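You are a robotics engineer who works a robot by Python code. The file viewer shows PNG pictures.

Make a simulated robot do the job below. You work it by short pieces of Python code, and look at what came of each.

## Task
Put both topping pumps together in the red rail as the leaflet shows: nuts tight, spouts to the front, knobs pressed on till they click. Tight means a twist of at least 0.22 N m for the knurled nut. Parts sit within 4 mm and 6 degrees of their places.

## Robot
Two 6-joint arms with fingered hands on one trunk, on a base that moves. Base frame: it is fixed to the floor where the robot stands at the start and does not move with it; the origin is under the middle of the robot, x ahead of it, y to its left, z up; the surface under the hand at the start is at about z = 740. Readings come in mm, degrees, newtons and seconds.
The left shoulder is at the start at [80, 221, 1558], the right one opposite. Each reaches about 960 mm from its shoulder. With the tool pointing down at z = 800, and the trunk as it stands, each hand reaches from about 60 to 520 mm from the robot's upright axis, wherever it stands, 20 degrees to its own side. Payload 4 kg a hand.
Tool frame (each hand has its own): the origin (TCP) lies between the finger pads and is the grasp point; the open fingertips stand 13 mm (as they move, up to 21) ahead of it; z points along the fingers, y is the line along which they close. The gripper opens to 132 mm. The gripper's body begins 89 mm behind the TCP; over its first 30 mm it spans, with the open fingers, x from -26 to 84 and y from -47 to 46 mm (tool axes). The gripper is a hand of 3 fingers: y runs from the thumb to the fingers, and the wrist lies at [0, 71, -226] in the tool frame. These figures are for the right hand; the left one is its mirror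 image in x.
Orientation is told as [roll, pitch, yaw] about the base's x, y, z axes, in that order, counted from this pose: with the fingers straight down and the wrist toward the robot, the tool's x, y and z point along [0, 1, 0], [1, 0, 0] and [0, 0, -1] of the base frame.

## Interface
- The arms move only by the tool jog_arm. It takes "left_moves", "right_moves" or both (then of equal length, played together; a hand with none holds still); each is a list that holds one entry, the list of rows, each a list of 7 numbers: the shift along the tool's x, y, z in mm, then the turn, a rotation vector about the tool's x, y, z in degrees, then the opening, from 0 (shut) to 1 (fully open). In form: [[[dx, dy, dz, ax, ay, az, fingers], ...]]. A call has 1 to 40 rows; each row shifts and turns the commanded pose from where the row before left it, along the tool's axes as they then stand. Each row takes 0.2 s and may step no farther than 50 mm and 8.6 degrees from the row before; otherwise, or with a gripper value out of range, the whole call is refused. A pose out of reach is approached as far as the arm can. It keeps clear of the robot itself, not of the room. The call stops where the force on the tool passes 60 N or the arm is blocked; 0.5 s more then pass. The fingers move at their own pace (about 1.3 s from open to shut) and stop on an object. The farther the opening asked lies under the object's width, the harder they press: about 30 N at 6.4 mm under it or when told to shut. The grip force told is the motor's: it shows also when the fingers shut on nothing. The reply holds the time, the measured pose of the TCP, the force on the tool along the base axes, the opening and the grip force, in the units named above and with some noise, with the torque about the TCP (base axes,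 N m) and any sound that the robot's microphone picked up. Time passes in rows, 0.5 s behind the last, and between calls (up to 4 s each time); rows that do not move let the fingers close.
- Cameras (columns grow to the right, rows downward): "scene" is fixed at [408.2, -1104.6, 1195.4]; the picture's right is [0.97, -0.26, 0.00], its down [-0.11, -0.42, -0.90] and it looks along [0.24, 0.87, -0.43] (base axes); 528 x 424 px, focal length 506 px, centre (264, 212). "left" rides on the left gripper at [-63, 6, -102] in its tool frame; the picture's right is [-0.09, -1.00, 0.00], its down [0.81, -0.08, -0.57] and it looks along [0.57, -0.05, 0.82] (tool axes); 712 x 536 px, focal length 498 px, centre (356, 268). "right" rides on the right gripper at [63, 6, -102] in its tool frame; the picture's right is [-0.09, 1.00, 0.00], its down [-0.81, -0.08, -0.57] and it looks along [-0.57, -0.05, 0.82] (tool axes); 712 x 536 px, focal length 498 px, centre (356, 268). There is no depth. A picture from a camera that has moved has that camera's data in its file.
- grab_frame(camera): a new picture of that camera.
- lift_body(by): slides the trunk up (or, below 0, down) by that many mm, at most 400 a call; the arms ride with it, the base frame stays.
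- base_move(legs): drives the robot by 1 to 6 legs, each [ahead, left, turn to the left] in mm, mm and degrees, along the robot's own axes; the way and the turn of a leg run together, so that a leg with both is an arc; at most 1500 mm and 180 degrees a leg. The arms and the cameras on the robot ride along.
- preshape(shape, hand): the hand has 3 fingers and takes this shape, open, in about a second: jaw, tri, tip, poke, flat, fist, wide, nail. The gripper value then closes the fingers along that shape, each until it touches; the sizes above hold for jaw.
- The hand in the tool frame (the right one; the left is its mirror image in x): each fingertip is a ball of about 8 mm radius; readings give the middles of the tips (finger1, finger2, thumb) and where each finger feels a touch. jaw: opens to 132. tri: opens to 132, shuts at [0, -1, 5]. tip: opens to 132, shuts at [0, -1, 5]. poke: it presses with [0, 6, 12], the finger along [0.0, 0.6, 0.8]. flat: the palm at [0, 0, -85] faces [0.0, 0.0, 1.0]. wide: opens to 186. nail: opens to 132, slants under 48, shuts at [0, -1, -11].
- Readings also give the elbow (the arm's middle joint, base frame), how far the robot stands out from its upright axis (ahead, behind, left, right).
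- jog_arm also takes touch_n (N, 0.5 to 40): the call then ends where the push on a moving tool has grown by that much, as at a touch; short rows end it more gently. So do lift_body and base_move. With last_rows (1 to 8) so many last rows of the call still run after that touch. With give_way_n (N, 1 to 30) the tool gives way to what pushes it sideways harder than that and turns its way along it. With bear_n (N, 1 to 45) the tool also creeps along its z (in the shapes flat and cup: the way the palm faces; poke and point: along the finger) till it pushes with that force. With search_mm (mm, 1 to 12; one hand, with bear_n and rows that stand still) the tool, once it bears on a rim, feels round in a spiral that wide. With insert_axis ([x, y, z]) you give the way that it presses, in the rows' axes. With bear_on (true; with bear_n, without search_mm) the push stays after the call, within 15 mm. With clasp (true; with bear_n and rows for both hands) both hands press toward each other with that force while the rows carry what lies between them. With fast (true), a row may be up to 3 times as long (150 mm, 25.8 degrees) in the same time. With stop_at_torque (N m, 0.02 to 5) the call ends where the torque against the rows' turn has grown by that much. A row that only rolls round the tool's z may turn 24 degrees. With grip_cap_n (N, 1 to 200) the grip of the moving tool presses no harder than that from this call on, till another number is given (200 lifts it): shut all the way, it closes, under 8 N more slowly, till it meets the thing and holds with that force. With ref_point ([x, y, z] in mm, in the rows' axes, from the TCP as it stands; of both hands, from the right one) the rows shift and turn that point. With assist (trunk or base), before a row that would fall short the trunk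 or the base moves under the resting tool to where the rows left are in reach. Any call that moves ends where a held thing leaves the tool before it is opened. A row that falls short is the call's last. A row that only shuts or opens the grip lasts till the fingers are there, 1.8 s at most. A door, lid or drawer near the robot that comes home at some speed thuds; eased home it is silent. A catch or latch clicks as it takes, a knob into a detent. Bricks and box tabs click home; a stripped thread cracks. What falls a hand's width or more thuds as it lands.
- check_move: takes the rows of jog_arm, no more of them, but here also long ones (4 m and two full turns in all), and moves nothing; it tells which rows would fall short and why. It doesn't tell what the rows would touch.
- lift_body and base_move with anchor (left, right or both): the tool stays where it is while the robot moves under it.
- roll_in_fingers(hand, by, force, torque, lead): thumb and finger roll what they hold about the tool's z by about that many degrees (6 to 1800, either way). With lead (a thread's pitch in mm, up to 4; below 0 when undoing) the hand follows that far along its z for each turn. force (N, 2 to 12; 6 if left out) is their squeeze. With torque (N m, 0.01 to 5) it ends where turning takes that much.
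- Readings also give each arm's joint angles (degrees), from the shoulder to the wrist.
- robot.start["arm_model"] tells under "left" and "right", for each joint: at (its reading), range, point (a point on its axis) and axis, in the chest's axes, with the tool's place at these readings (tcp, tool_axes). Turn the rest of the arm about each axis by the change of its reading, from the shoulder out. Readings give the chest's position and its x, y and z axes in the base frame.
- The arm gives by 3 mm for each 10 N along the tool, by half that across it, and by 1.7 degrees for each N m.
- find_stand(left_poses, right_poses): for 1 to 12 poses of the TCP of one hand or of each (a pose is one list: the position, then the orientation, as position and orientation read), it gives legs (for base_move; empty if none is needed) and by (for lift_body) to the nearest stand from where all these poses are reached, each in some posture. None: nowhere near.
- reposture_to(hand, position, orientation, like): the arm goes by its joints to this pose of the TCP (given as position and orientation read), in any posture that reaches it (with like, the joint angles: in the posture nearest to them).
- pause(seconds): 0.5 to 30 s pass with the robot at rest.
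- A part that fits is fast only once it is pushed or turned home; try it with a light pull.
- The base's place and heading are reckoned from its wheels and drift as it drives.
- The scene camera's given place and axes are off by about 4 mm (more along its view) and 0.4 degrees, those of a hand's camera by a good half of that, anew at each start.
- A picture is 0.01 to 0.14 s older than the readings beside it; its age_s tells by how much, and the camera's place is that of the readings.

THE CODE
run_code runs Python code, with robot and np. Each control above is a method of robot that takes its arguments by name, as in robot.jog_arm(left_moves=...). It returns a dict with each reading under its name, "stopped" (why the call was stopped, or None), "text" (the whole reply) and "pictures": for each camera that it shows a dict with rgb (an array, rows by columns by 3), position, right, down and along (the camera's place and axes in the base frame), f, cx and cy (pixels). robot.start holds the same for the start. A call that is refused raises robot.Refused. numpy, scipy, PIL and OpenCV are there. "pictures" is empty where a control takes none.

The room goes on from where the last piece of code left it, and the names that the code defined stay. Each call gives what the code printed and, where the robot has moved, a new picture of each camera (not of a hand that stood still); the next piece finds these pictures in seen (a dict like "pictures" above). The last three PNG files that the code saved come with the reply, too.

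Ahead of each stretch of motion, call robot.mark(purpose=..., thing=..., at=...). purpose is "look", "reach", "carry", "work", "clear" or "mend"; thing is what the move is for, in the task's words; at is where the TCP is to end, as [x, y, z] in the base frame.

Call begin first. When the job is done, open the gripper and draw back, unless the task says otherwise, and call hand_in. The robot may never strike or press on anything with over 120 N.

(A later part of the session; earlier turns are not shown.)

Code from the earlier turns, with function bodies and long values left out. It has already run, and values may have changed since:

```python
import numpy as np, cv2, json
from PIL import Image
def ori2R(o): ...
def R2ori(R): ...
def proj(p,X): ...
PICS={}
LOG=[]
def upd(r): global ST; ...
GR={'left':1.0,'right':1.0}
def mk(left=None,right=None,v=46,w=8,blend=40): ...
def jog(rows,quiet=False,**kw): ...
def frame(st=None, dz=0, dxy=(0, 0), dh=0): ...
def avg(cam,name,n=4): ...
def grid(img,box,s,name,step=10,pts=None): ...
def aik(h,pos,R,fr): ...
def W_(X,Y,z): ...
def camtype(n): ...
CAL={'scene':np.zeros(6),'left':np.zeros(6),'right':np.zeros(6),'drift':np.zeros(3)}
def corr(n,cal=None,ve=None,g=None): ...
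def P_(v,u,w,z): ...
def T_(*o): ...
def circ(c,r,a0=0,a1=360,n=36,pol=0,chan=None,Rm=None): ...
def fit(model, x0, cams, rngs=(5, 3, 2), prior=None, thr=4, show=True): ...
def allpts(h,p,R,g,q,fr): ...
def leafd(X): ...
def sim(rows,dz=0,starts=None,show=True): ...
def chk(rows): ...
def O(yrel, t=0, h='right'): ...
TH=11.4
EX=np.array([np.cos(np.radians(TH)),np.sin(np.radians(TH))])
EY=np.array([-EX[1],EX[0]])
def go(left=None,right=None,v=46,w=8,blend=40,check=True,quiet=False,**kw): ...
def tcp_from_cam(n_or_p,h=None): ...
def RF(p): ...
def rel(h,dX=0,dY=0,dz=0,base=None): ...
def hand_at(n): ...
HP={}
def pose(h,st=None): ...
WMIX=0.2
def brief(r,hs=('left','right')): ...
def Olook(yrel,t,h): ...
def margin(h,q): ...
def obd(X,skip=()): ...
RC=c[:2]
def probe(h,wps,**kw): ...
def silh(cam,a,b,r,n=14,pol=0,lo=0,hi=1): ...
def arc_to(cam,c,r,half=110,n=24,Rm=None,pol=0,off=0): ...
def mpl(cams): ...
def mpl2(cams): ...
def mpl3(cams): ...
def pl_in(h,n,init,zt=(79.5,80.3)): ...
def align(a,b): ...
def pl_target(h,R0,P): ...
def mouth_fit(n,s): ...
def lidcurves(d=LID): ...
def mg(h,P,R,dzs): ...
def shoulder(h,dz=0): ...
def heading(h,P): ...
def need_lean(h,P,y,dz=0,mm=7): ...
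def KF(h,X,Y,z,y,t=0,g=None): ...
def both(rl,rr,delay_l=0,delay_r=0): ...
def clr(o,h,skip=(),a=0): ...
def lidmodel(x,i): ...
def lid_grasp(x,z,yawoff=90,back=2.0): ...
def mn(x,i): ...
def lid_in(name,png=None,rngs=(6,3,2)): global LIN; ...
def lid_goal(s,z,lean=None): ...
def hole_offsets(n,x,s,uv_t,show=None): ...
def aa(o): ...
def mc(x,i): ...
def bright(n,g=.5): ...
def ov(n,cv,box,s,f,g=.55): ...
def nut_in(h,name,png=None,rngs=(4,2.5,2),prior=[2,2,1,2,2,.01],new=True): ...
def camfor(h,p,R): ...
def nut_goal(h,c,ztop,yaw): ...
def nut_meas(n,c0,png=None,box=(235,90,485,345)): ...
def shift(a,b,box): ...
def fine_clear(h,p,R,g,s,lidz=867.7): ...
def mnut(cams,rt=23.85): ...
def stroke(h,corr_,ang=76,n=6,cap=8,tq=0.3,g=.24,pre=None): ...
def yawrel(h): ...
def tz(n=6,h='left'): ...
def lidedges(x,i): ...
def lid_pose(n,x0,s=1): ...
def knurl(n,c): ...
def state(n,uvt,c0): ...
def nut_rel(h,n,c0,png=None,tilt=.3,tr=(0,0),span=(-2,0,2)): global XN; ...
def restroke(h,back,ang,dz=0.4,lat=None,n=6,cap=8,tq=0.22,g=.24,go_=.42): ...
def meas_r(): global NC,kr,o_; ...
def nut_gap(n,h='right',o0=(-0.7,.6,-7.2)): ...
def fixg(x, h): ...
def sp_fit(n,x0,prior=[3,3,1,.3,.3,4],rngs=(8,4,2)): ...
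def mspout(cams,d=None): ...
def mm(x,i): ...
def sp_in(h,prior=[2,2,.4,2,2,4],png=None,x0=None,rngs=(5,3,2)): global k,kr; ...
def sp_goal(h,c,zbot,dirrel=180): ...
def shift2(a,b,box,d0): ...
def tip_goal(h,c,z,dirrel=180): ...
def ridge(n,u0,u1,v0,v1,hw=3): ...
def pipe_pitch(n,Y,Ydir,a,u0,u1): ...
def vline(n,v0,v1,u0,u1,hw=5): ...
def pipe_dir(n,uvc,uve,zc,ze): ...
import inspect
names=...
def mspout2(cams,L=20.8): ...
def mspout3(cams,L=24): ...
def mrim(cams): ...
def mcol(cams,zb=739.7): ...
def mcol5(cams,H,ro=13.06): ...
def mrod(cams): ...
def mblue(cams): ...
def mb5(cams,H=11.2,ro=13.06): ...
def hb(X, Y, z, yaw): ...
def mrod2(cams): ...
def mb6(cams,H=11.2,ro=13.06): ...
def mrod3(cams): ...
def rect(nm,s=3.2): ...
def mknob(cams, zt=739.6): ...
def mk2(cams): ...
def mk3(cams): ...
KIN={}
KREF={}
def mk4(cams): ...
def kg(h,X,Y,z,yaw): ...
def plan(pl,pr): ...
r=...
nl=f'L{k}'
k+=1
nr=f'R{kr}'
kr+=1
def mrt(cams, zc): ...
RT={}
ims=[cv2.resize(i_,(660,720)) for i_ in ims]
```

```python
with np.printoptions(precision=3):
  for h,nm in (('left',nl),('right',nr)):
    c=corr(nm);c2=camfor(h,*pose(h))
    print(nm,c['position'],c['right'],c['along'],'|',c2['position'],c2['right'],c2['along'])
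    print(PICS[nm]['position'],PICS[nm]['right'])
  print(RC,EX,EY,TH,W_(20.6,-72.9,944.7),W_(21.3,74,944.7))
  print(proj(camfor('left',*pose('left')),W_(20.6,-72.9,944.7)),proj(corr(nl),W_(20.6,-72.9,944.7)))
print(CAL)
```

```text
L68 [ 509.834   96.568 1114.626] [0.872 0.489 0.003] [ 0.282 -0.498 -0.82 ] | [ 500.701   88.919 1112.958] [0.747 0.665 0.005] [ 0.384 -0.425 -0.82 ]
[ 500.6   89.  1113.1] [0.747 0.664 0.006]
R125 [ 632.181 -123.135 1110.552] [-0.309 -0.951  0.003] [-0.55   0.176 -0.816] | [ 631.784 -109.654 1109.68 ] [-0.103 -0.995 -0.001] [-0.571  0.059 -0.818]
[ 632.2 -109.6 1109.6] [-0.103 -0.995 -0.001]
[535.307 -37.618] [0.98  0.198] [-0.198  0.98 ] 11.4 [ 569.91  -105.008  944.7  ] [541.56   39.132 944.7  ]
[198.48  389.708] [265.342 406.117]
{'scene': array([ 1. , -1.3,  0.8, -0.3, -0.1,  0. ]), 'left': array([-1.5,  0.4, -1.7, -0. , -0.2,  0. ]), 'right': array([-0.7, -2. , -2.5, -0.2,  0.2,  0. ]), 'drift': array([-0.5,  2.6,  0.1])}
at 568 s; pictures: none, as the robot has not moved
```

```python
print(WMIX)
for nm in ('R112','R114','R118','R122','R123','R124','R125','L65','L66','L67','L68'):
    h=camtype(nm);t,R=tcp_from_cam(nm);t2,R2_=pose(h,PICS[nm]['st']);t3,R3=hand_at(nm)
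    print(nm,R2ori(R),R2ori(R2_),R2ori(R3),PICS[nm]['st']['t'],(corr(nm)['right']-PICS[nm]['right']).round(3).tolist())
```

```text
0.2
R112 [ 2.2  3.1 46. ] [ -3.9  -0.5 -88.6] [ 1.5  3.5 33.8] 500.9 [-0.207, 0.036, 0.017]
R114 [ 2.6  4.9 43.5] [ -5.5  -1.5 -91. ] [ 1.5  5.4 31.2] 508.6 [-0.205, 0.046, 0.022]
R118 [ 0.1  0.  -4.3] [  -0.2    0.1 -138.8] [  0.1   0.  -16.5] 531.6 [-0.105, 0.183, 0.004]
R122 [-1.1  2.2 41.8] [ -0.9  -2.3 -92.5] [-1.5  1.9 29.6] 543.6 [-0.205, 0.051, 0.005]
R123 [-0.1 -0.  14.1] [  -0.2    0.  -120.5] [-0.1 -0.   1.9] 556.1 [-0.157, 0.141, 0.004]
R124 [-0.1  0.  14. ] [  -0.2    0.  -120.5] [-0.1  0.   1.7] 561.3 [-0.157, 0.141, 0.004]
R125 [-0.1 -0.1 43.9] [  0.    0.  -90.7] [-0.1 -0.1 31.7] 568.2 [-0.206, 0.044, 0.003]
L65 [  -2.7   -1.8 -134.9] [ 2.9 -0.6 90.6] [  -2.3   -2.3 -147.1] 500.9 [-0.215, 0.002, 0.008]
L66 [ 1.7 -2.4 46.1] [  0.1   3.1 -88.5] [ 2.1 -1.9 34. ] 556.1 [0.215, 0.003, -0.002]
L67 [ 0.4 -0.  45.9] [ -0.6   0.2 -88.8] [ 0.4  0.1 33.7] 561.3 [0.215, 0.002, -0.005]
L68 [ 0.1 -0.3 -9. ] [  -0.1    0.2 -143.6] [  0.1  -0.3 -21.2] 568.2 [0.125, -0.175, -0.003]
at 568 s; pictures: none, as the robot has not moved
```

```python
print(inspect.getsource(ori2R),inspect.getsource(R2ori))
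R0=np.array([[0,1,0],[1,0,0],[0,0,-1.]])
HP.clear()
import types,dis
used={}
def gl(code):
    s={i.argval for i in dis.get_instructions(code) if i.opname=='LOAD_GLOBAL'}
    for c_ in code.co_consts:
        if isinstance(c_,types.CodeType): s|=gl(c_)
    return s
todo=[n_ for n_ in names if n_ in globals()];seenf=set()
while todo:
    n_=todo.pop()
    if n_ in seenf: continue
    seenf.add(n_);f_=globals().get(n_)
    if isinstance(f_,types.FunctionType) and f_.__globals__ is globals():
        for g_ in gl(f_.__code__):
            if g_ in globals():
                if isinstance(globals()[g_],types.FunctionType): todo.append(g_)
                elif not isinstance(globals()[g_],(types.ModuleType,type)): used.setdefault(g_,[]).append(n_)
print({a_:b_[:2] for a_,b_ in used.items()})
for nm in ('R125','L68'):
    h=camtype(nm);print(nm,R2ori(tcp_from_cam(nm)[1]),R2ori(hand_at(nm)[1]),(corr(nm)['right']-PICS[nm]['right']).round(3).tolist())
print(T_((nl,(208,385)),(nr,(361,144))),RF(T_((nl,(208,385)),(nr,(361,144)))[0]))
```

```text
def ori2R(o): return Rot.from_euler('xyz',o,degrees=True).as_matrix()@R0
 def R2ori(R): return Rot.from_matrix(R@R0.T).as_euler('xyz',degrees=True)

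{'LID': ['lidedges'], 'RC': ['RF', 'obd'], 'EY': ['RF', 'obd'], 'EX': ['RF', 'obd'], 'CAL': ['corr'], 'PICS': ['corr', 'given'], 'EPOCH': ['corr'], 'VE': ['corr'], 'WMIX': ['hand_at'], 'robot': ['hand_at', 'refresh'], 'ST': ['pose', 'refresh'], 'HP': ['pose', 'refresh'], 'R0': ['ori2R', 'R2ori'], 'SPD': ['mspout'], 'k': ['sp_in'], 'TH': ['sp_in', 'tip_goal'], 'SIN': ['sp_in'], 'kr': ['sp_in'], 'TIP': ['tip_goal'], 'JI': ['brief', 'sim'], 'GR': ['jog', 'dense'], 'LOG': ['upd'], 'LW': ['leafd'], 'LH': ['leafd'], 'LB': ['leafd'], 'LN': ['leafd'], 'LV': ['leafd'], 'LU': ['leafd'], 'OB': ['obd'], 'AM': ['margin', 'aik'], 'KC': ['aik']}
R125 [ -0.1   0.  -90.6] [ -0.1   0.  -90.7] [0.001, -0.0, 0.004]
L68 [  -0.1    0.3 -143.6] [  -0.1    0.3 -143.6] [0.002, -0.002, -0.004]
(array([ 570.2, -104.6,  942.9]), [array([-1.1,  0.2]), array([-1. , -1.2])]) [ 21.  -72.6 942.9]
at 568 s; pictures: none, as the robot has not moved
```

```python
def mrt2(cams,zc):
    def m(x,i):
        c=cams[i];q=np.array(x[:3]);p=np.r_[x[3:5],zc];ax=(q-p)/np.linalg.norm(q-p)
        return [arc_to(c,p,13.06,40,10,off=0),arc_to(c,p,13.06,25,8,off=100),arc_to(c,p,13.06,25,8,off=-100),arc_to(c,q,4.7,60,12,pol=1)]+silh(c,p+ax*5,q-ax*3,5.9,n=10)
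    return m
ims=[]
for h,nm,no,uvo,uvs,zc in (('left',nl,nr,(12,243),(352.5,144),902.6),('right',nr,nl,(208,385),(361.3,144),913)):
    c=corr(nm);t,R=hand_at(nm)
    q3=T_((nm,uvs),(no,uvo));print(h,'triangulated',RF(q3[0]),q3[1])
    q=P_(nm,*uvs,944.0)
    xx=fit(mrt2([c],zc),np.r_[q,q[:2]],[c],rngs=(3,2,2),prior=[3,3,.1,3,3],thr=1.5)
    RT[h]=xx;kb=t+R@KIN[h][0];print(h,'top',RF(xx[:3]),'collar',RF(np.r_[xx[3:5],zc]),'knob bottom',RF(kb),'axis',(R@KIN[h][1][:,2]*57.3).round(1))
    u,v=proj(c,xx[:3]);ims.append(ov(nm,mrt2([c],zc)(xx,0),(u-45,v-85,u+45,v+25),6,None,.8))
Image.fromarray(np.hstack([cv2.resize(i_,(540,660)) for i_ in ims])).save('a.png')
```

```text
left triangulated [ 21.9  72.8 941.5] [array([0., 0.]), array([0., 0.])]
fit [542.58  37.74 944.01 542.69  38.11] n 53 med 0.16
left top [ 22.   72.4 944. ] collar [ 22.2  72.8 902.6] knob bottom [ 21.5  75.8 985.9] axis [-0.3  0.4 57.3]
right triangulated [ 21.  -72.6 942.9] [array([-1. , -1.3]), array([-1.2,  0.2])]
fit [ 570.   -105.12  943.99  569.82 -104.54] n 60 med 0.15
right top [ 20.7 -73.  944. ] collar [ 20.6 -72.4 913. ] knob bottom [ 19.3 -72.3 983.2] axis [-0.2 -0.  57.3]
at 568 s; pictures: a.png
```

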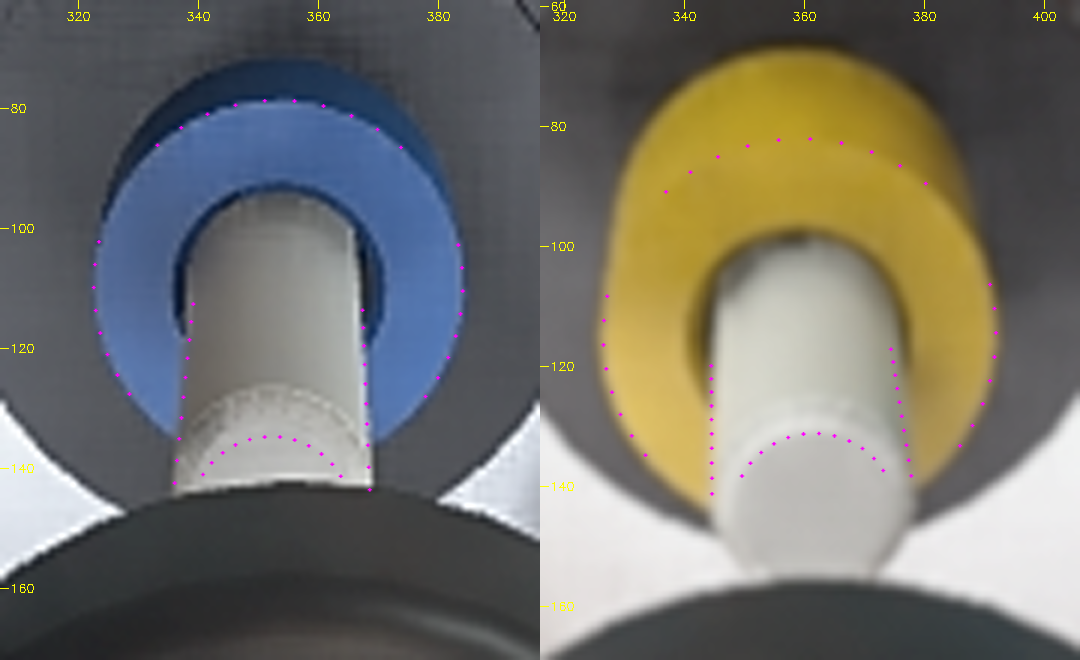

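```python
robot.mark(purpose='carry',thing='right knob',at=[float(v) for v in W_(21,-71,962)])
p,Rr=pose('right');kb=p+Rr@KIN['right'][0]
r=go(right=[(p+np.r_[RT['right'][:2]-kb[:2],947.5-kb[2]],None)],v=12)
nl=f'L{k}';k+=1;nr=f'R{kr}';kr+=1;avg('left',nl,5);avg('right',nr,5);avg('scene','S25',6)
t,R=hand_at(nr);kb=t+R@KIN['right'][0];print('knob bottom',RF(kb))
c=corr(nr)
def mcb(cams,zc,zb=891.4):
    def m(x,i):
        c=cams[i];p=np.r_[x[:2],zc]
        return [arc_to(c,p,13.06,50,12),arc_to(c,np.r_[x[:2],zb],13.06,60,12),arc_to(c,p,13.06,12,5,off=85),arc_to(c,p,13.06,12,5,off=-85),arc_to(c,p,7.5,55,10)]
    return m
xx=fit(mcb([c],913),RT['right'][3:5],[c],rngs=(5,3,2),thr=2);print('collar now',RF(np.r_[xx,0]),'before',RF(np.r_[RT['right'][3:5],0]))
a=ov(nr,mcb([c],913)(xx,0),(300,70,430,200),5,None,.8)
cl=corr(nl);u,v=proj(cl,kb)
b=ov(nl,[circ(kb,12),circ(kb+[0,0,14.4],19.8),circ(np.r_[RT['right'][:2],944],4.7)],(u-60,v-60,u+70,v+70),5,None,.5)
cs_=corr('S25');u,v=proj(cs_,kb);d=grid(bright('S25',.7),(u-20,v-20,u+20,v+20),16,None,10)
Image.fromarray(np.hstack([cv2.resize(i_,(600,600)) for i_ in (a,b,d)])).save('a.png')
```

```text
t 569.4 stopped: None
  right [ 571.7 -102.7  972.3] rail [ 22.8 -71.  972.3] [ -0.2   0.  -90.7] F [0.1, -0.8, 0.5] T [0.01, 0.0, 0.01] w 33.2 gf 19.8 q [-17, -7, 107, 36, -83, 115]
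  > left_touch: [[-9.8, 19.9, 5.6], [9.3, 18.7, 5.3], [0.2, -17.0, 4.5]]
  > right_touch: [[9.2, 18.9, 5.4], [-9.0, 17.3, 5.0], [-0.6, -19.0, 3.9]]
knob bottom [ 22.2 -72.7 947.7]
fit [ 570.19 -104.36] n 40 med 0.22
collar now [ 21.  -72.3   0. ] before [ 20.6 -72.4   0. ]
at 569 s; pictures: scene, right, a.png
```

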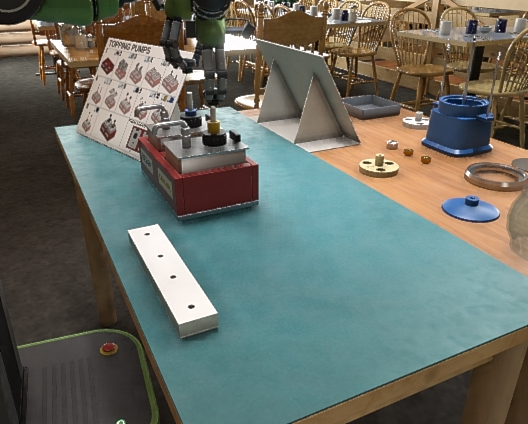

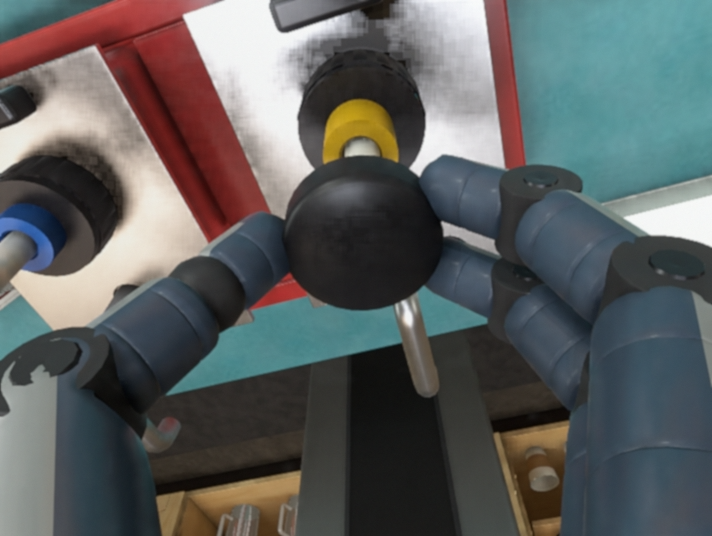

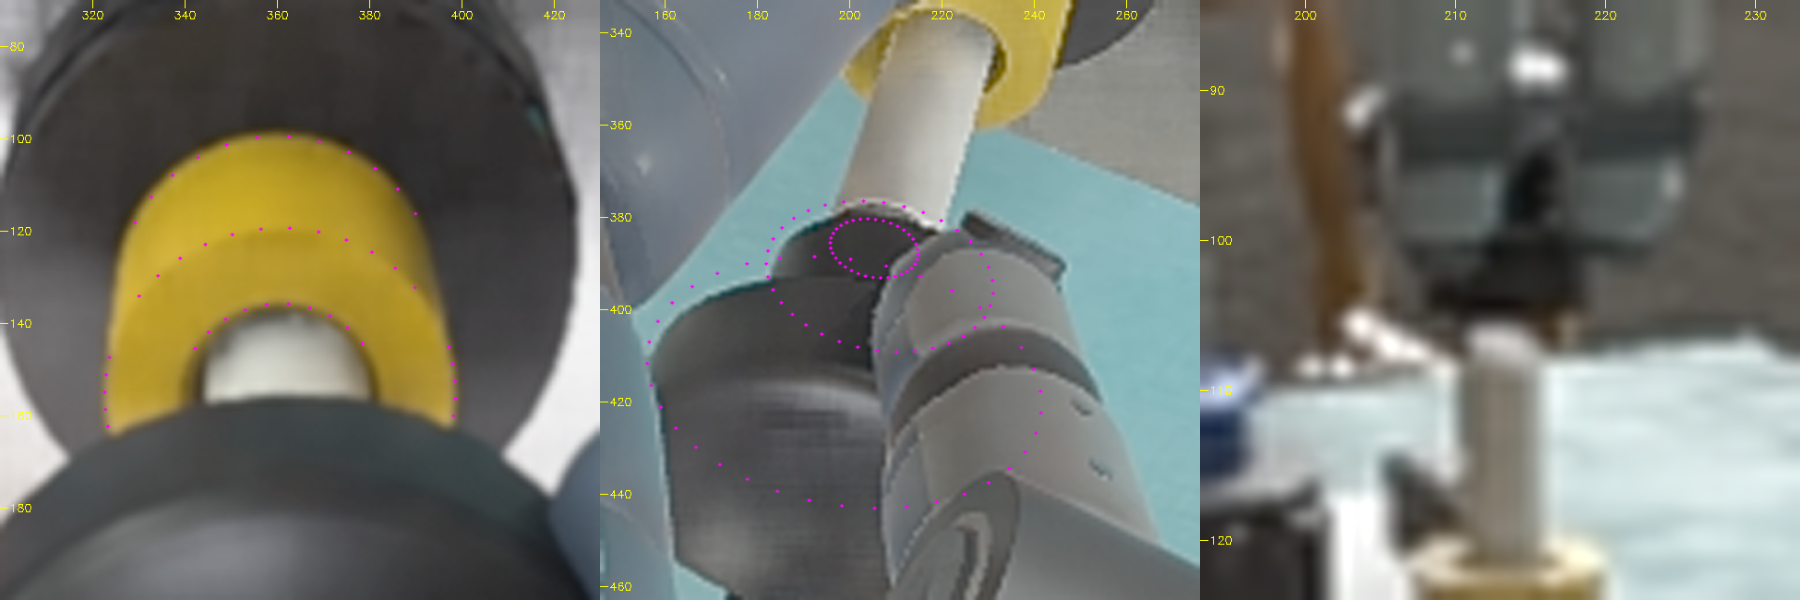

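```python
robot.mark(purpose='work',thing='right knob',at=[float(v) for v in W_(21,-71,940)])
r=go(right=[(rel('right',-0.7,-0.2,-2.5),None),(rel('right',-0.7,-0.2,-24),None)],v=2.5,blend=1,touch_n=3)
p,Rr=pose('right');print('knob bottom',RF(p+Rr@KIN['right'][0]))
nl=f'L{k}';k+=1;avg('left',nl,4);avg('scene','S26',5)
b=ov(nl,[],(150,300,290,440),5,None,.5);d=grid(bright('S26',.7),(193,90,233,130),16,None,10)
Image.fromarray(np.hstack([cv2.resize(i_,(640,640)) for i_ in (b,d)])).save('a.png')
```

```text
t 572.0 stopped: stopped in row 10 (right hand): the force on the tool changed by as much as was asked; the commanded pose now lies on the row's line, as far along as the tool got
  right [ 570.3 -102.9  956.4] rail [ 21.4 -70.9 956.4] [ -0.1  -0.1 -90.7] F [-1.0, -0.5, -0.8] T [-0.05, 0.01, 0.01] w 33.2 gf 20.0 q [-17, -7, 104, 36, -80, 113]
  > left_touch: [[-9.4, 18.8, 4.6], [9.7, 19.7, 4.5], [0.2, -16.7, 3.3]]
  > right_touch: [[9.5, 19.1, 5.0], [-8.8, 17.5, 4.6], [0.2, -18.5, 4.4]]
  > heard: snap
knob bottom [ 20.8 -72.7 931.8]
at 572 s; pictures: scene, right, a.png
```

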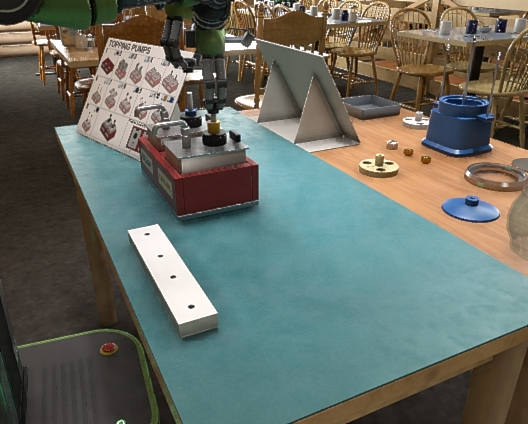

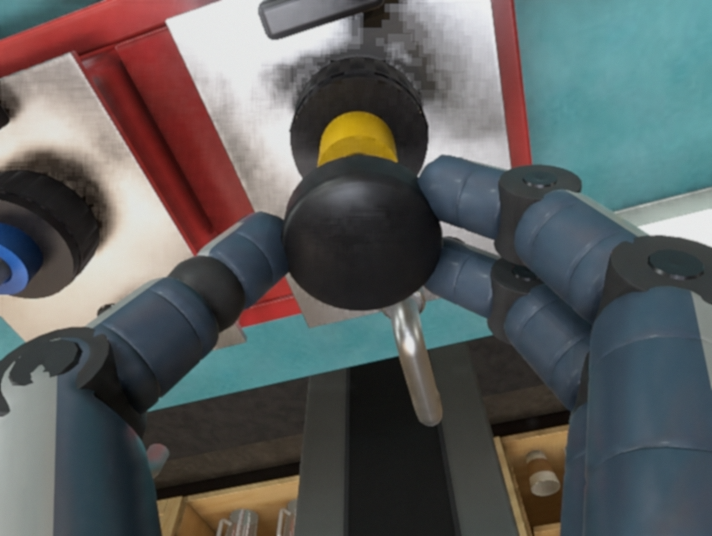

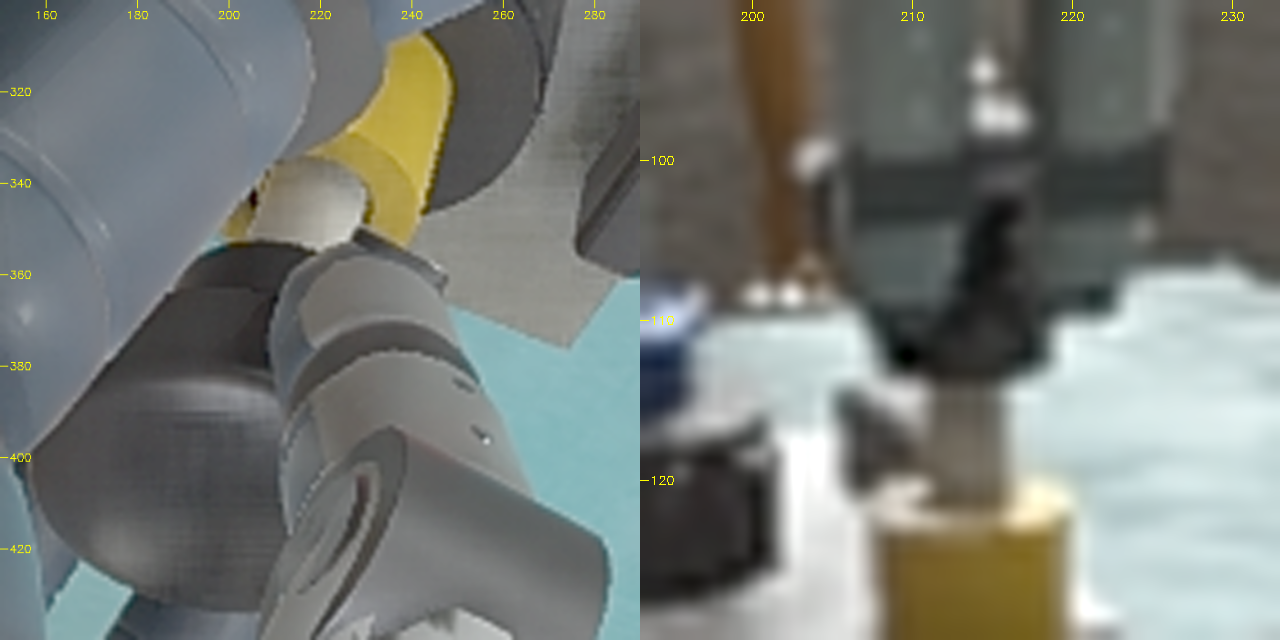

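```python
print(r['text'])
print([ (x_['t'],[l for l in x_['text'].split('\n') if 'heard' in l]) for x_ in LOG if 'heard' in x_['text']])
```

```text
t: 572.0
left_position: [544.7, 42.7, 1010.7]
left_orientation: [-0.1, 0.2, -143.6]
left_force: [-0.8, 0.4, -0.7]
left_torque: [0.01, 0.01, 0.01]
left_grip_width: 32.2
left_gripper_force: 19.7
left_shape: tip
left_fingertips: [[-11.6, 24.7, 5.1], [12.8, 22.5, 5.3], [-0.5, -23.2, 3.6]]
left_touch: [[-9.4, 18.8, 4.6], [9.7, 19.7, 4.5], [0.2, -16.7, 3.3]]
left_joint angles: [-31.8, -11.4, 0.0, 117.7, -35.5, -85.0, -121.4]
left_elbow: [164.7, 148.5, 1180.6]
right_position: [570.8, -102.5, 956.6]
right_orientation: [-0.1, -0.1, -90.7]
right_force: [-1.0, -0.5, -0.8]
right_torque: [-0.05, 0.01, 0.01]
right_grip_width: 33.2
right_gripper_force: 20.0
right_shape: tri
right_fingertips: [[11.8, 23.1, 5.1], [-11.9, 22.5, 4.5], [-0.7, -24.1, 3.0]]
right_touch: [[9.5, 19.1, 5.0], [-8.8, 17.5, 4.6], [0.2, -18.5, 4.4]]
right_joint angles: [-17.4, -6.8, 0.0, 104.5, 36.2, -80.4, 113.1]
right_elbow: [235.5, -311.7, 1177.0]
right joints allow a turn about the tool's z of: [50.0, -50.0]
trunk travel left (down, up): [-808.0, 32.0]
robot x, y, heading: [141.2, -98.7, 5.9]
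stands out: [516.0, 289.0, 319.0, 311.0]
chest position: [163.4, -95.3, 1555.1]
chest axes: [[0.9943, 0.1053, -0.015], [-0.1053, 0.9944, 0.0], [0.0149, 0.0015, 0.9999]]
heard: snap
stopped in row 10 (right hand): the force on the tool changed by as much as was asked; the commanded pose now lies on the row's line, as far along as the tool got
[(119.4, ['heard: thud']), (132.5, ['heard: thud']), (572.0, ['heard: snap'])]
at 572 s; pictures: none, as the robot has not moved
```

```python
for x_ in LOG:
    if x_['t'] in (119.4,132.5): print(x_['t'],RF(np.array(x_['left_position'])),RF(np.array(x_['right_position'])),x_['left_grip_width'],x_['right_grip_width'])
p,Rr=pose('right');pl,Rl=pose('left');kb=pl+Rl@KIN['left'][0]
GR['right']=0.45
PE=W_(10,-230,1005)
rr=mk(right=[(p+[0,0,52],Rr,0.45),(PE,O(-105),0.7)],v=30,blend=20)
GR['right']=0
rr['right']=[[0,0,0,0,0,0,.45]]*2+rr['right']
rl=mk(left=[(pl+np.r_[W_(22,72.8,0)[:2]-kb[:2],947.5-kb[2]],None)],v=12)
rows=both(rl,rr,6,0);rows['right']=fixg(rows['right'],'right')
o=sim(rows);print(aa(o));print([RF(x_[0]).round().tolist() for x_ in o['right']])
if chk(rows):
    robot.mark(purpose='clear',thing='right knob',at=[float(v) for v in PE])
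    r=jog({'right':rows['right'][:6]},quiet=True);print(r['stopped'],r['right_force'],r['right_grip_width'])
    if not r['stopped']:
        robot.mark(purpose='carry',thing='left knob',at=[float(v) for v in W_(24,74,965)])
        r=jog({h:x_[6:] for h,x_ in rows.items()})
        nl=f'L{k}';k+=1;avg('left',nl,5);avg('scene','S27',6)
        t,R=hand_at(nl);kb=t+R@KIN['left'][0];print('knob bottom',RF(kb))
        c=corr(nl)
        xx=fit(mcb([c],902.6),RT['left'][3:5],[c],rngs=(5,3,2),thr=2);print('collar now',RF(np.r_[xx,0]),'before',RF(np.r_[RT['left'][3:5],0]))
        a=ov(nl,mcb([c],902.6)(xx,0),(290,55,420,185),5,None,.8)
        d=grid(bright('S27',.7),(175,80,230,135),12,None,10)
        Image.fromarray(np.hstack([cv2.resize(i_,(650,650)) for i_ in (a,d)])).save('a.png')
```

```text
119.4 [ 228.1  184.8 1004.4] [ 20.   72.  901.8] 130.7 39.2
132.5 [ 228.6  184.4 1004.5] [ 25.2 -69.  900.8] 130.7 43.4
left margin [29, 29, 29, 29, 29, 29, 30, 31, 32, 34, 34] jump 2 leaflet 117 end q [ -33.  -12.  112.  -36.  -80. -117.]
right margin [34, 34, 32, 29, 25, 23, 20, 18, 15, 13, 12] jump 5 leaflet 222 end q [  11.   -8.  114.   41. -102.   99.]
arm-arm 52
[58, 58, 56, 52, 68, 92, 117, 142, 167, 180, 186]
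[[21.0, -71.0, 956.0], [21.0, -71.0, 956.0], [21.0, -71.0, 969.0], [21.0, -71.0, 992.0], [20.0, -90.0, 1008.0], [18.0, -119.0, 1007.0], [16.0, -147.0, 1007.0], [14.0, -175.0, 1006.0], [12.0, -203.0, 1006.0], [11.0, -222.0, 1005.0], [10.0, -230.0, 1005.0]]
11 rows: every row is in reach
left fingertips at the last pose, as now bent (base frame): [[516.0, 35.0, 966.0], [531.0, 16.0, 966.0], [561.0, 53.0, 967.0]]
right fingertips at the last pose, as now bent (base frame): [[602.0, -285.0, 1001.0], [578.0, -283.0, 1001.0], [593.0, -237.0, 1003.0]]
None [0.7, 0.0, 0.7] 68.2
t 576.7 stopped: None
  left [543.   40.  971.1] rail [ 22.9  74.6 971.1] [  -0.1    0.3 -143.5] F [-0.4, -0.3, -0.8] T [0.02, 0.0, 0.02] w 32.1 gf 20.3 q [-33, -12, 112, -36, -80, -117]
  right [ 590.6 -261.3 1006.1] rail [  10.  -230.2 1006.1] [ -0.   -0.3 -93.4] F [-0.5, -0.6, -1.0] T [0.0, -0.02, -0.03] w 88.5 gf 0.0 q [10, -8, 114, 41, -102, 99]
  > left_touch: [[-9.4, 18.5, 5.0], [9.2, 19.6, 5.1], [0.3, -17.2, 3.6]]
knob bottom [ 20.8  73.8 946.1]
fit [543.02  39.49] n 42 med 0.21
collar now [22.8 74.1  0. ] before [22.2 72.8  0. ]
at 577 s; pictures: scene, right, left, a.png
```

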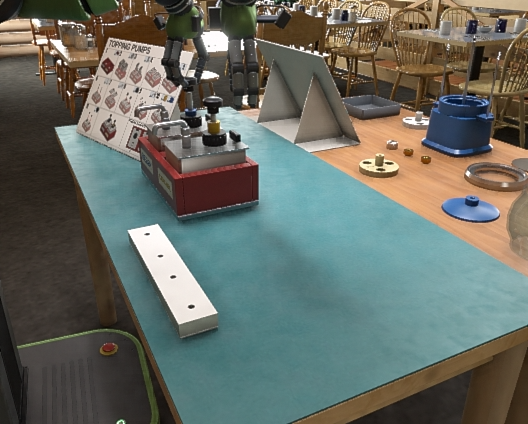

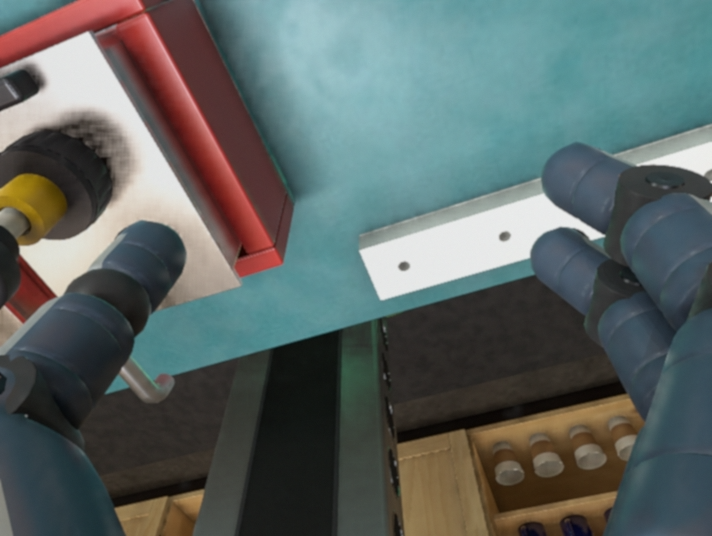

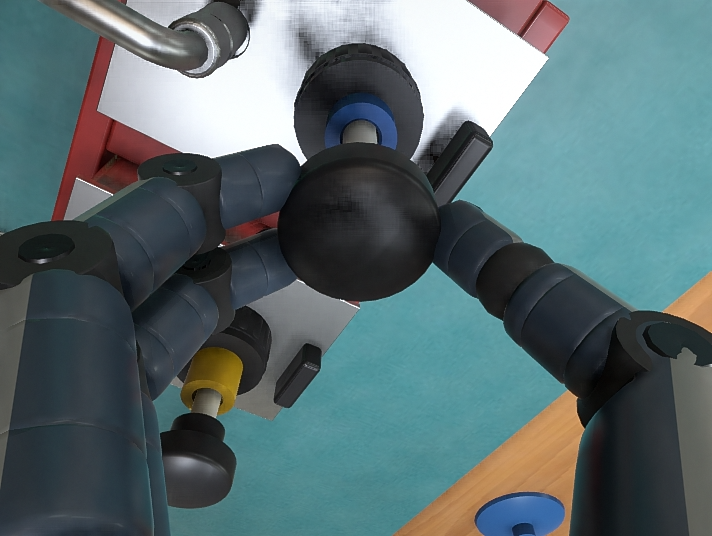

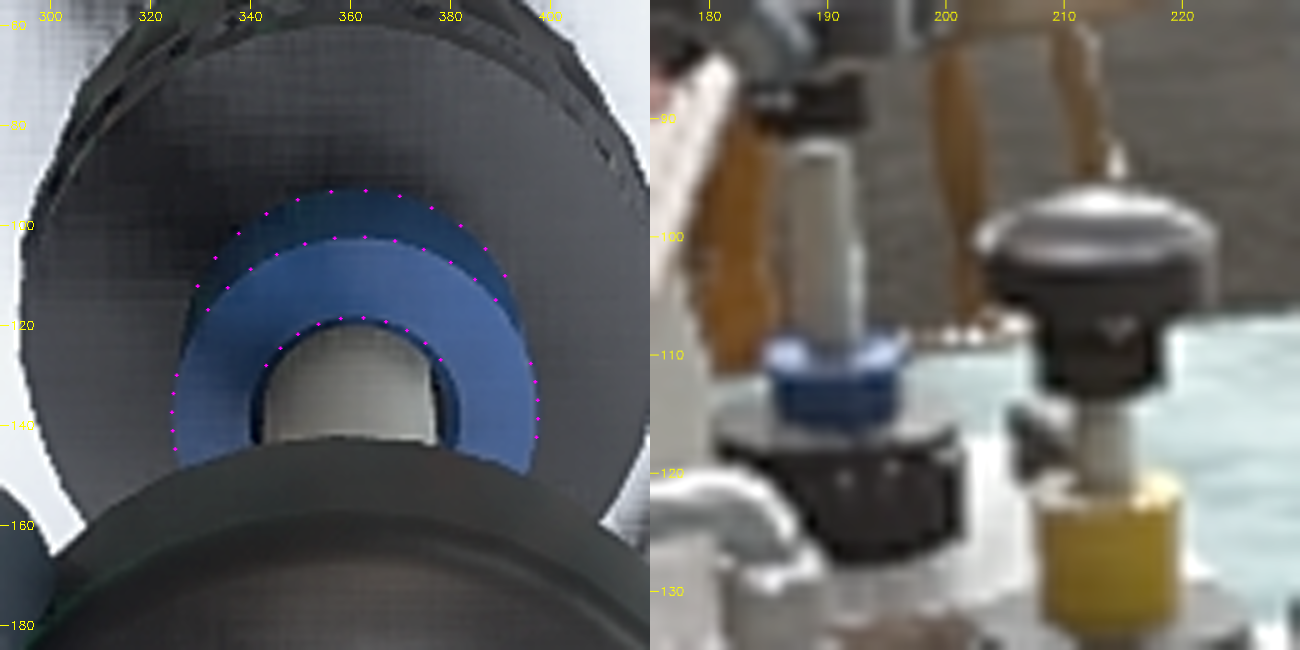

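```python
x0=np.r_[(t+R@[0,1.5,0])[:2],19.79,t[2]-25+754-739.6,t[2]-25+764.7-739.6]
xq=fit(mk4([c]),x0,[c],rngs=(4,3,2),prior=[5,5,.1,.5,.1],thr=1.0);print(RF(np.r_[xq[:2],0]),R.T@(np.r_[xq[:2],t[2]]-t))
a=ov(nl,mk4([c])(xq,0),(265,125,455,325),3.3,None,.5)
avg('scene','S27',12);g_=PICS['S27']['rgb'].astype(float)
np.set_printoptions(linewidth=220)
print(list(range(181,198)))
for v in (87,88,89,90,91,92,93,94,95,96,98): print(v,g_[v,181:198].mean(1).round().astype(int).tolist())
d=grid(bright('S27',.6),(178,82,202,106),27,None,4)
Image.fromarray(np.hstack([cv2.resize(i_,(650,650)) for i_ in (a,d)])).save('a.png')
```

```text
fit [541.66  39.33  19.72 959.53 971.19] n 55 med 0.17
[21.4 74.2  0. ] [-0.2  1.5 -0. ]
[181, 182, 183, 184, 185, 186, 187, 188, 189, 190, 191, 192, 193, 194, 195, 196, 197]
87 [178, 65, 24, 27, 27, 39, 16, 12, 17, 17, 14, 22, 50, 60, 58, 61, 61]
88 [133, 51, 38, 60, 55, 71, 24, 10, 12, 16, 18, 22, 45, 59, 58, 58, 57]
89 [108, 46, 28, 22, 19, 26, 14, 16, 18, 19, 18, 21, 41, 61, 58, 55, 54]
90 [67, 42, 33, 12, 11, 9, 10, 11, 12, 12, 16, 21, 40, 63, 63, 61, 59]
91 [45, 43, 42, 29, 33, 20, 29, 48, 55, 48, 44, 45, 60, 61, 60, 58, 59]
92 [46, 43, 44, 55, 65, 63, 91, 133, 152, 135, 103, 57, 53, 53, 54, 55, 57]
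93 [41, 43, 41, 52, 64, 74, 76, 61, 66, 86, 118, 62, 54, 59, 62, 62, 63]
94 [42, 44, 42, 50, 61, 62, 63, 64, 69, 84, 112, 60, 53, 61, 66, 61, 59]
95 [42, 43, 42, 51, 61, 59, 67, 70, 74, 89, 110, 77, 56, 57, 59, 57, 54]
96 [42, 43, 43, 54, 59, 61, 68, 69, 72, 87, 108, 73, 48, 52, 55, 58, 59]
98 [41, 41, 45, 55, 54, 54, 69, 69, 72, 83, 101, 74, 55, 56, 54, 54, 53]
at 577 s; pictures: a.png
```

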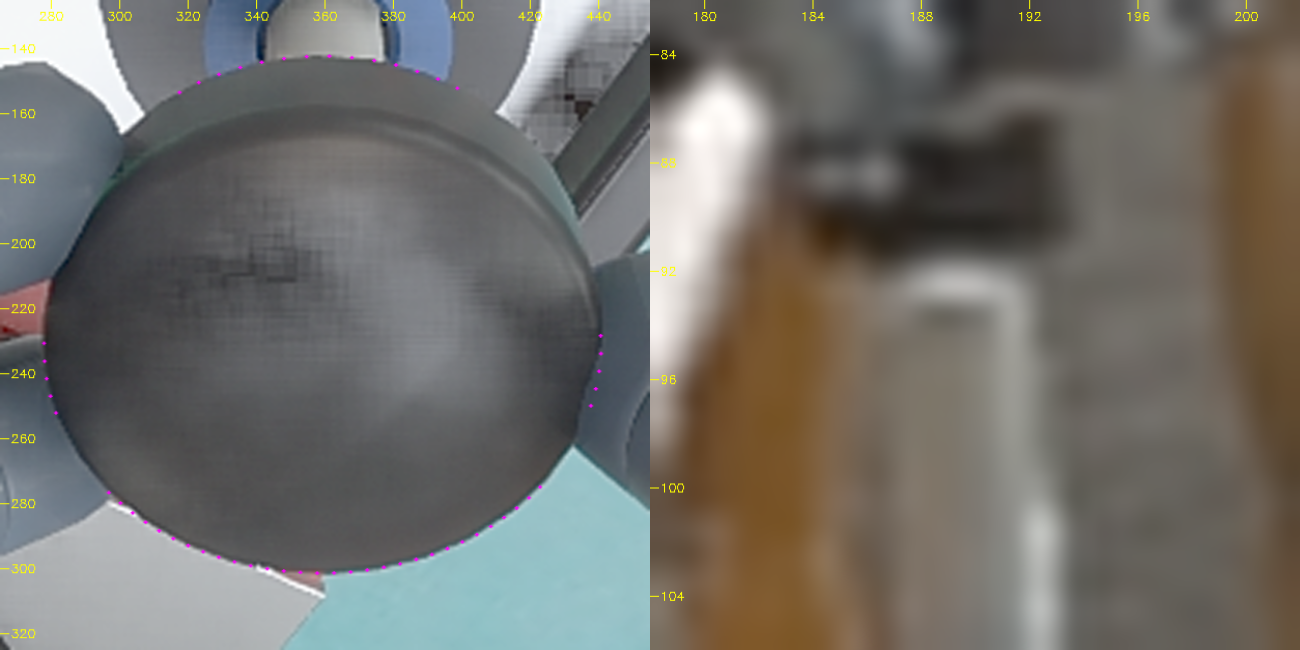

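```python
robot.mark(purpose='work',thing='left knob',at=[float(v) for v in W_(24,74,956)])
KIN['left']=(np.array([-0.2,1.4,25.]),KIN['left'][1])
r=go(left=[(rel('left',1.4,-0.4,-1.0),None),(rel('left',1.4,-0.4,-21),None)],v=2.2,blend=.5,touch_n=3)
p,Rl=pose('left');print('knob bottom',RF(p+Rl@KIN['left'][0]))
avg('scene','S28',6);grid(bright('S28',.7),(175,80,230,135),12,'a.png',10);
```

```text
t 579.5 stopped: stopped in row 11 (left hand): the force on the tool changed by as much as was asked; the commanded pose now lies on the row's line, as far along as the tool got
  left [544.4  39.4 956.1] rail [ 24.2  73.7 956.1] [  -0.1    0.3 -143.6] F [0.5, 0.1, 0.7] T [-0.01, -0.01, 0.04] w 32.3 gf 20.0 q [-32, -12, 109, -36, -78, -116]
  > left_touch: [[-10.0, 18.8, 4.7], [8.4, 17.4, 4.8], [0.4, -17.7, 3.7]]
  > heard: snap
knob bottom [ 22.9  73.4 931.1]
at 580 s; pictures: scene, left, a.png
```

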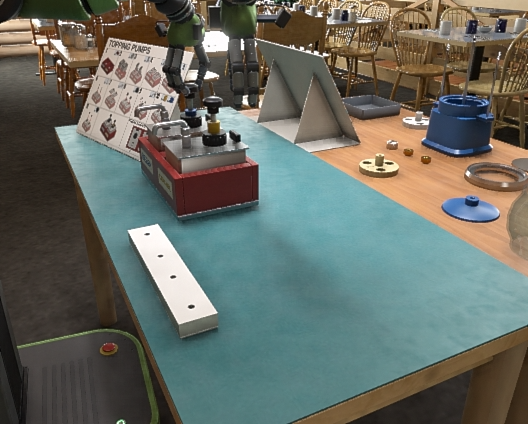

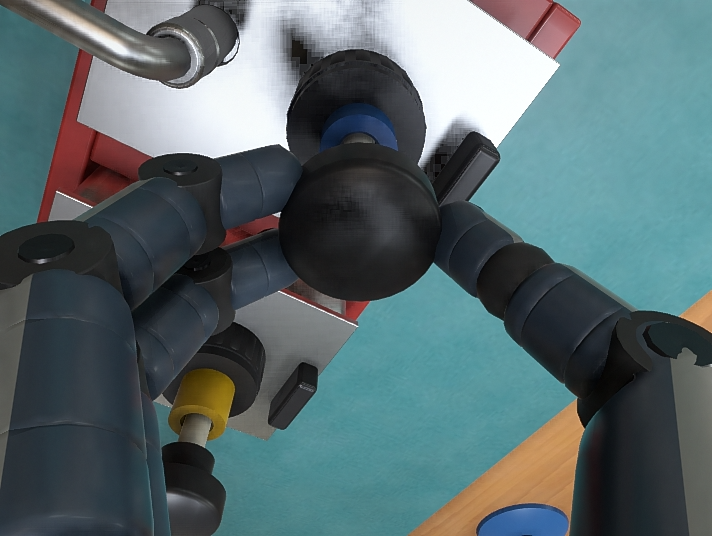

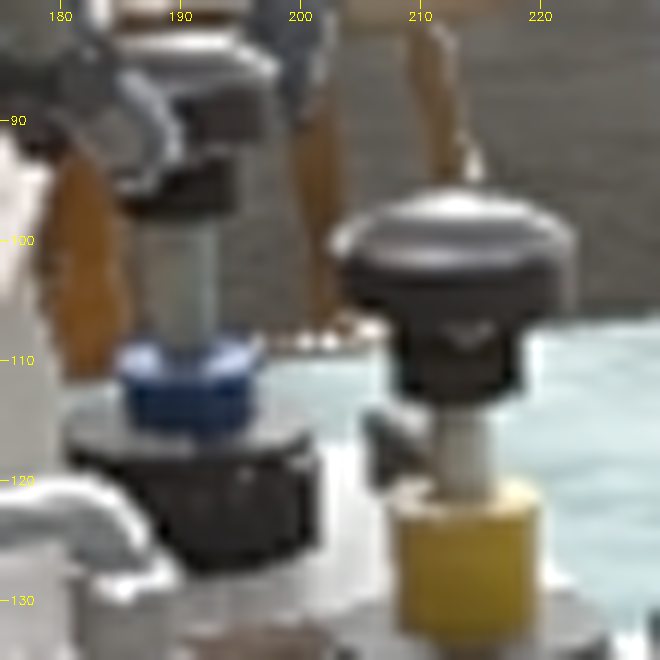

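```python
p,Rl=pose('left')
pts={'knobL':W_(22,74,955),'knobR':W_(21,-73,955),'tubeL':W_(-39,74,900),'tipL':W_(-105,74,915),'tubeR':W_(-39,-72,900),'tipR':W_(-105,-72,915)}
for P,yw,t_ in [((-30,130,1060),-165,0),((-40,140,1070),-170,0),((-30,120,1080),-170,8),((-20,110,1090),-172,5),((-30,150,1080),-168,5)]:
    Pw=W_(*P);Rw=Olook(yw,t_,'left');q=aik('left',Pw,Rw,frame());B=allpts('left',Pw,Rw,.9,q,frame());c=camfor('left',Pw,Rw)
    print(P,yw,t_,int(margin('left',q)),round(leafd(B)),probe('left',[(p+[0,0,55],Rl,.45),(Pw,Rw,.9)],v=30,blend=20)[:60],{a_:proj(c,b_).round().astype(int).tolist() for a_,b_ in pts.items()})
```

```text
(-30, 130, 1060) -165 0 11 100 every row is in reach {'knobL': [416, 250], 'knobR': [322, 427], 'tubeL': [307, 165], 'tipL': [180, 135], 'tubeR': [247, 344], 'tipR': [146, 334]}
(-40, 140, 1070) -170 0 8 107 every row is in reach {'knobL': [438, 254], 'knobR': [360, 427], 'tubeL': [329, 181], 'tipL': [211, 164], 'tubeR': [284, 352], 'tipR': [190, 350]}
(-30, 120, 1080) -170 8 6 122 every row is in reach {'knobL': [435, 170], 'knobR': [357, 346], 'tubeL': [324, 93], 'tipL': [198, 72], 'tubeR': [281, 273], 'tipR': [187, 269]}
(-20, 110, 1090) -172 5 7 133 every row is in reach {'knobL': [423, 151], 'knobR': [355, 341], 'tubeL': [312, 84], 'tipL': [188, 65], 'tubeR': [279, 273], 'tipR': [184, 270]}
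(-30, 150, 1080) -168 5 6 101 every row is in reach {'knobL': [408, 232], 'knobR': [334, 389], 'tubeL': [308, 155], 'tipL': [191, 135], 'tubeR': [264, 316], 'tipR': [173, 311]}
at 580 s; pictures: scene
```

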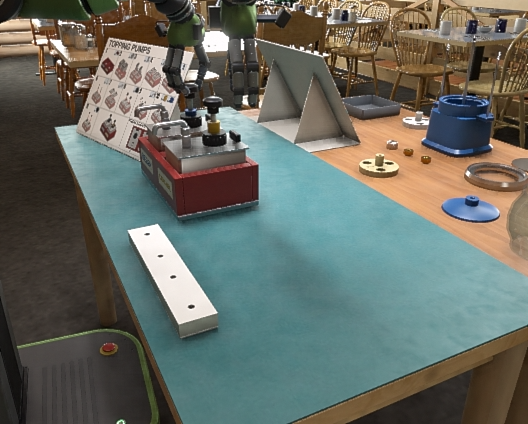

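```python
Pw=W_(-35,130,1075);Rw=Olook(-168,6,'left')
GR['left']=0.45
rows=mk(left=[(p+[0,0,58],Rl,.45),(Pw,Rw,1.0)],v=26,blend=22)
GR['left']=0
rows['left']=fixg([[0,0,0,0,0,0,.45]]*2+rows['left'],'left')
o=sim(rows);print([obd(x_[3],('rodL','bodyL','nutL')) for x_ in o['left']])
if chk(rows):
    robot.mark(purpose='clear',thing='left knob',at=[float(v) for v in Pw])
    r=jog(rows)
    nl=f'L{k}';k+=1;avg('left',nl,5);avg('scene','S29',8)
    Image.fromarray(cv2.resize(bright(nl,.8),None,fx=1.8,fy=1.8,interpolation=cv2.INTER_CUBIC)).save('a.png')
    grid(bright('S29',.8),(120,70,280,230),6,'b.png',20);
```

```text
left margin [36, 36, 35, 32, 28, 22, 16, 11, 8, 7] jump 6 leaflet 108 end q [ -23.  -27.  140.  -22.  -78. -140.]
arm-arm 182
[('spL', 16), ('spL', 16), ('spL', 27), ('spL', 46), ('spL', 70), ('spL', 87), ('spL', 103), ('spL', 119), ('spL', 129), ('spL', 134)]
10 rows: every row is in reach
left fingertips at the last pose, as now bent (base frame): [[448.0, 84.0, 1069.0], [458.0, 62.0, 1072.0], [497.0, 92.0, 1070.0]]
t 583.9 stopped: None
  left [ 474.2   83.1 1073.9] rail [ -36.   130.4 1073.9] [   6.2    0.1 -156.7] F [-0.6, 0.2, 0.3] T [0.02, 0.01, -0.01] w 131.1 gf 0.0 q [-23, -27, 140, -21, -77, -140]
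at 584 s; pictures: scene, left, a.png, b.png
```

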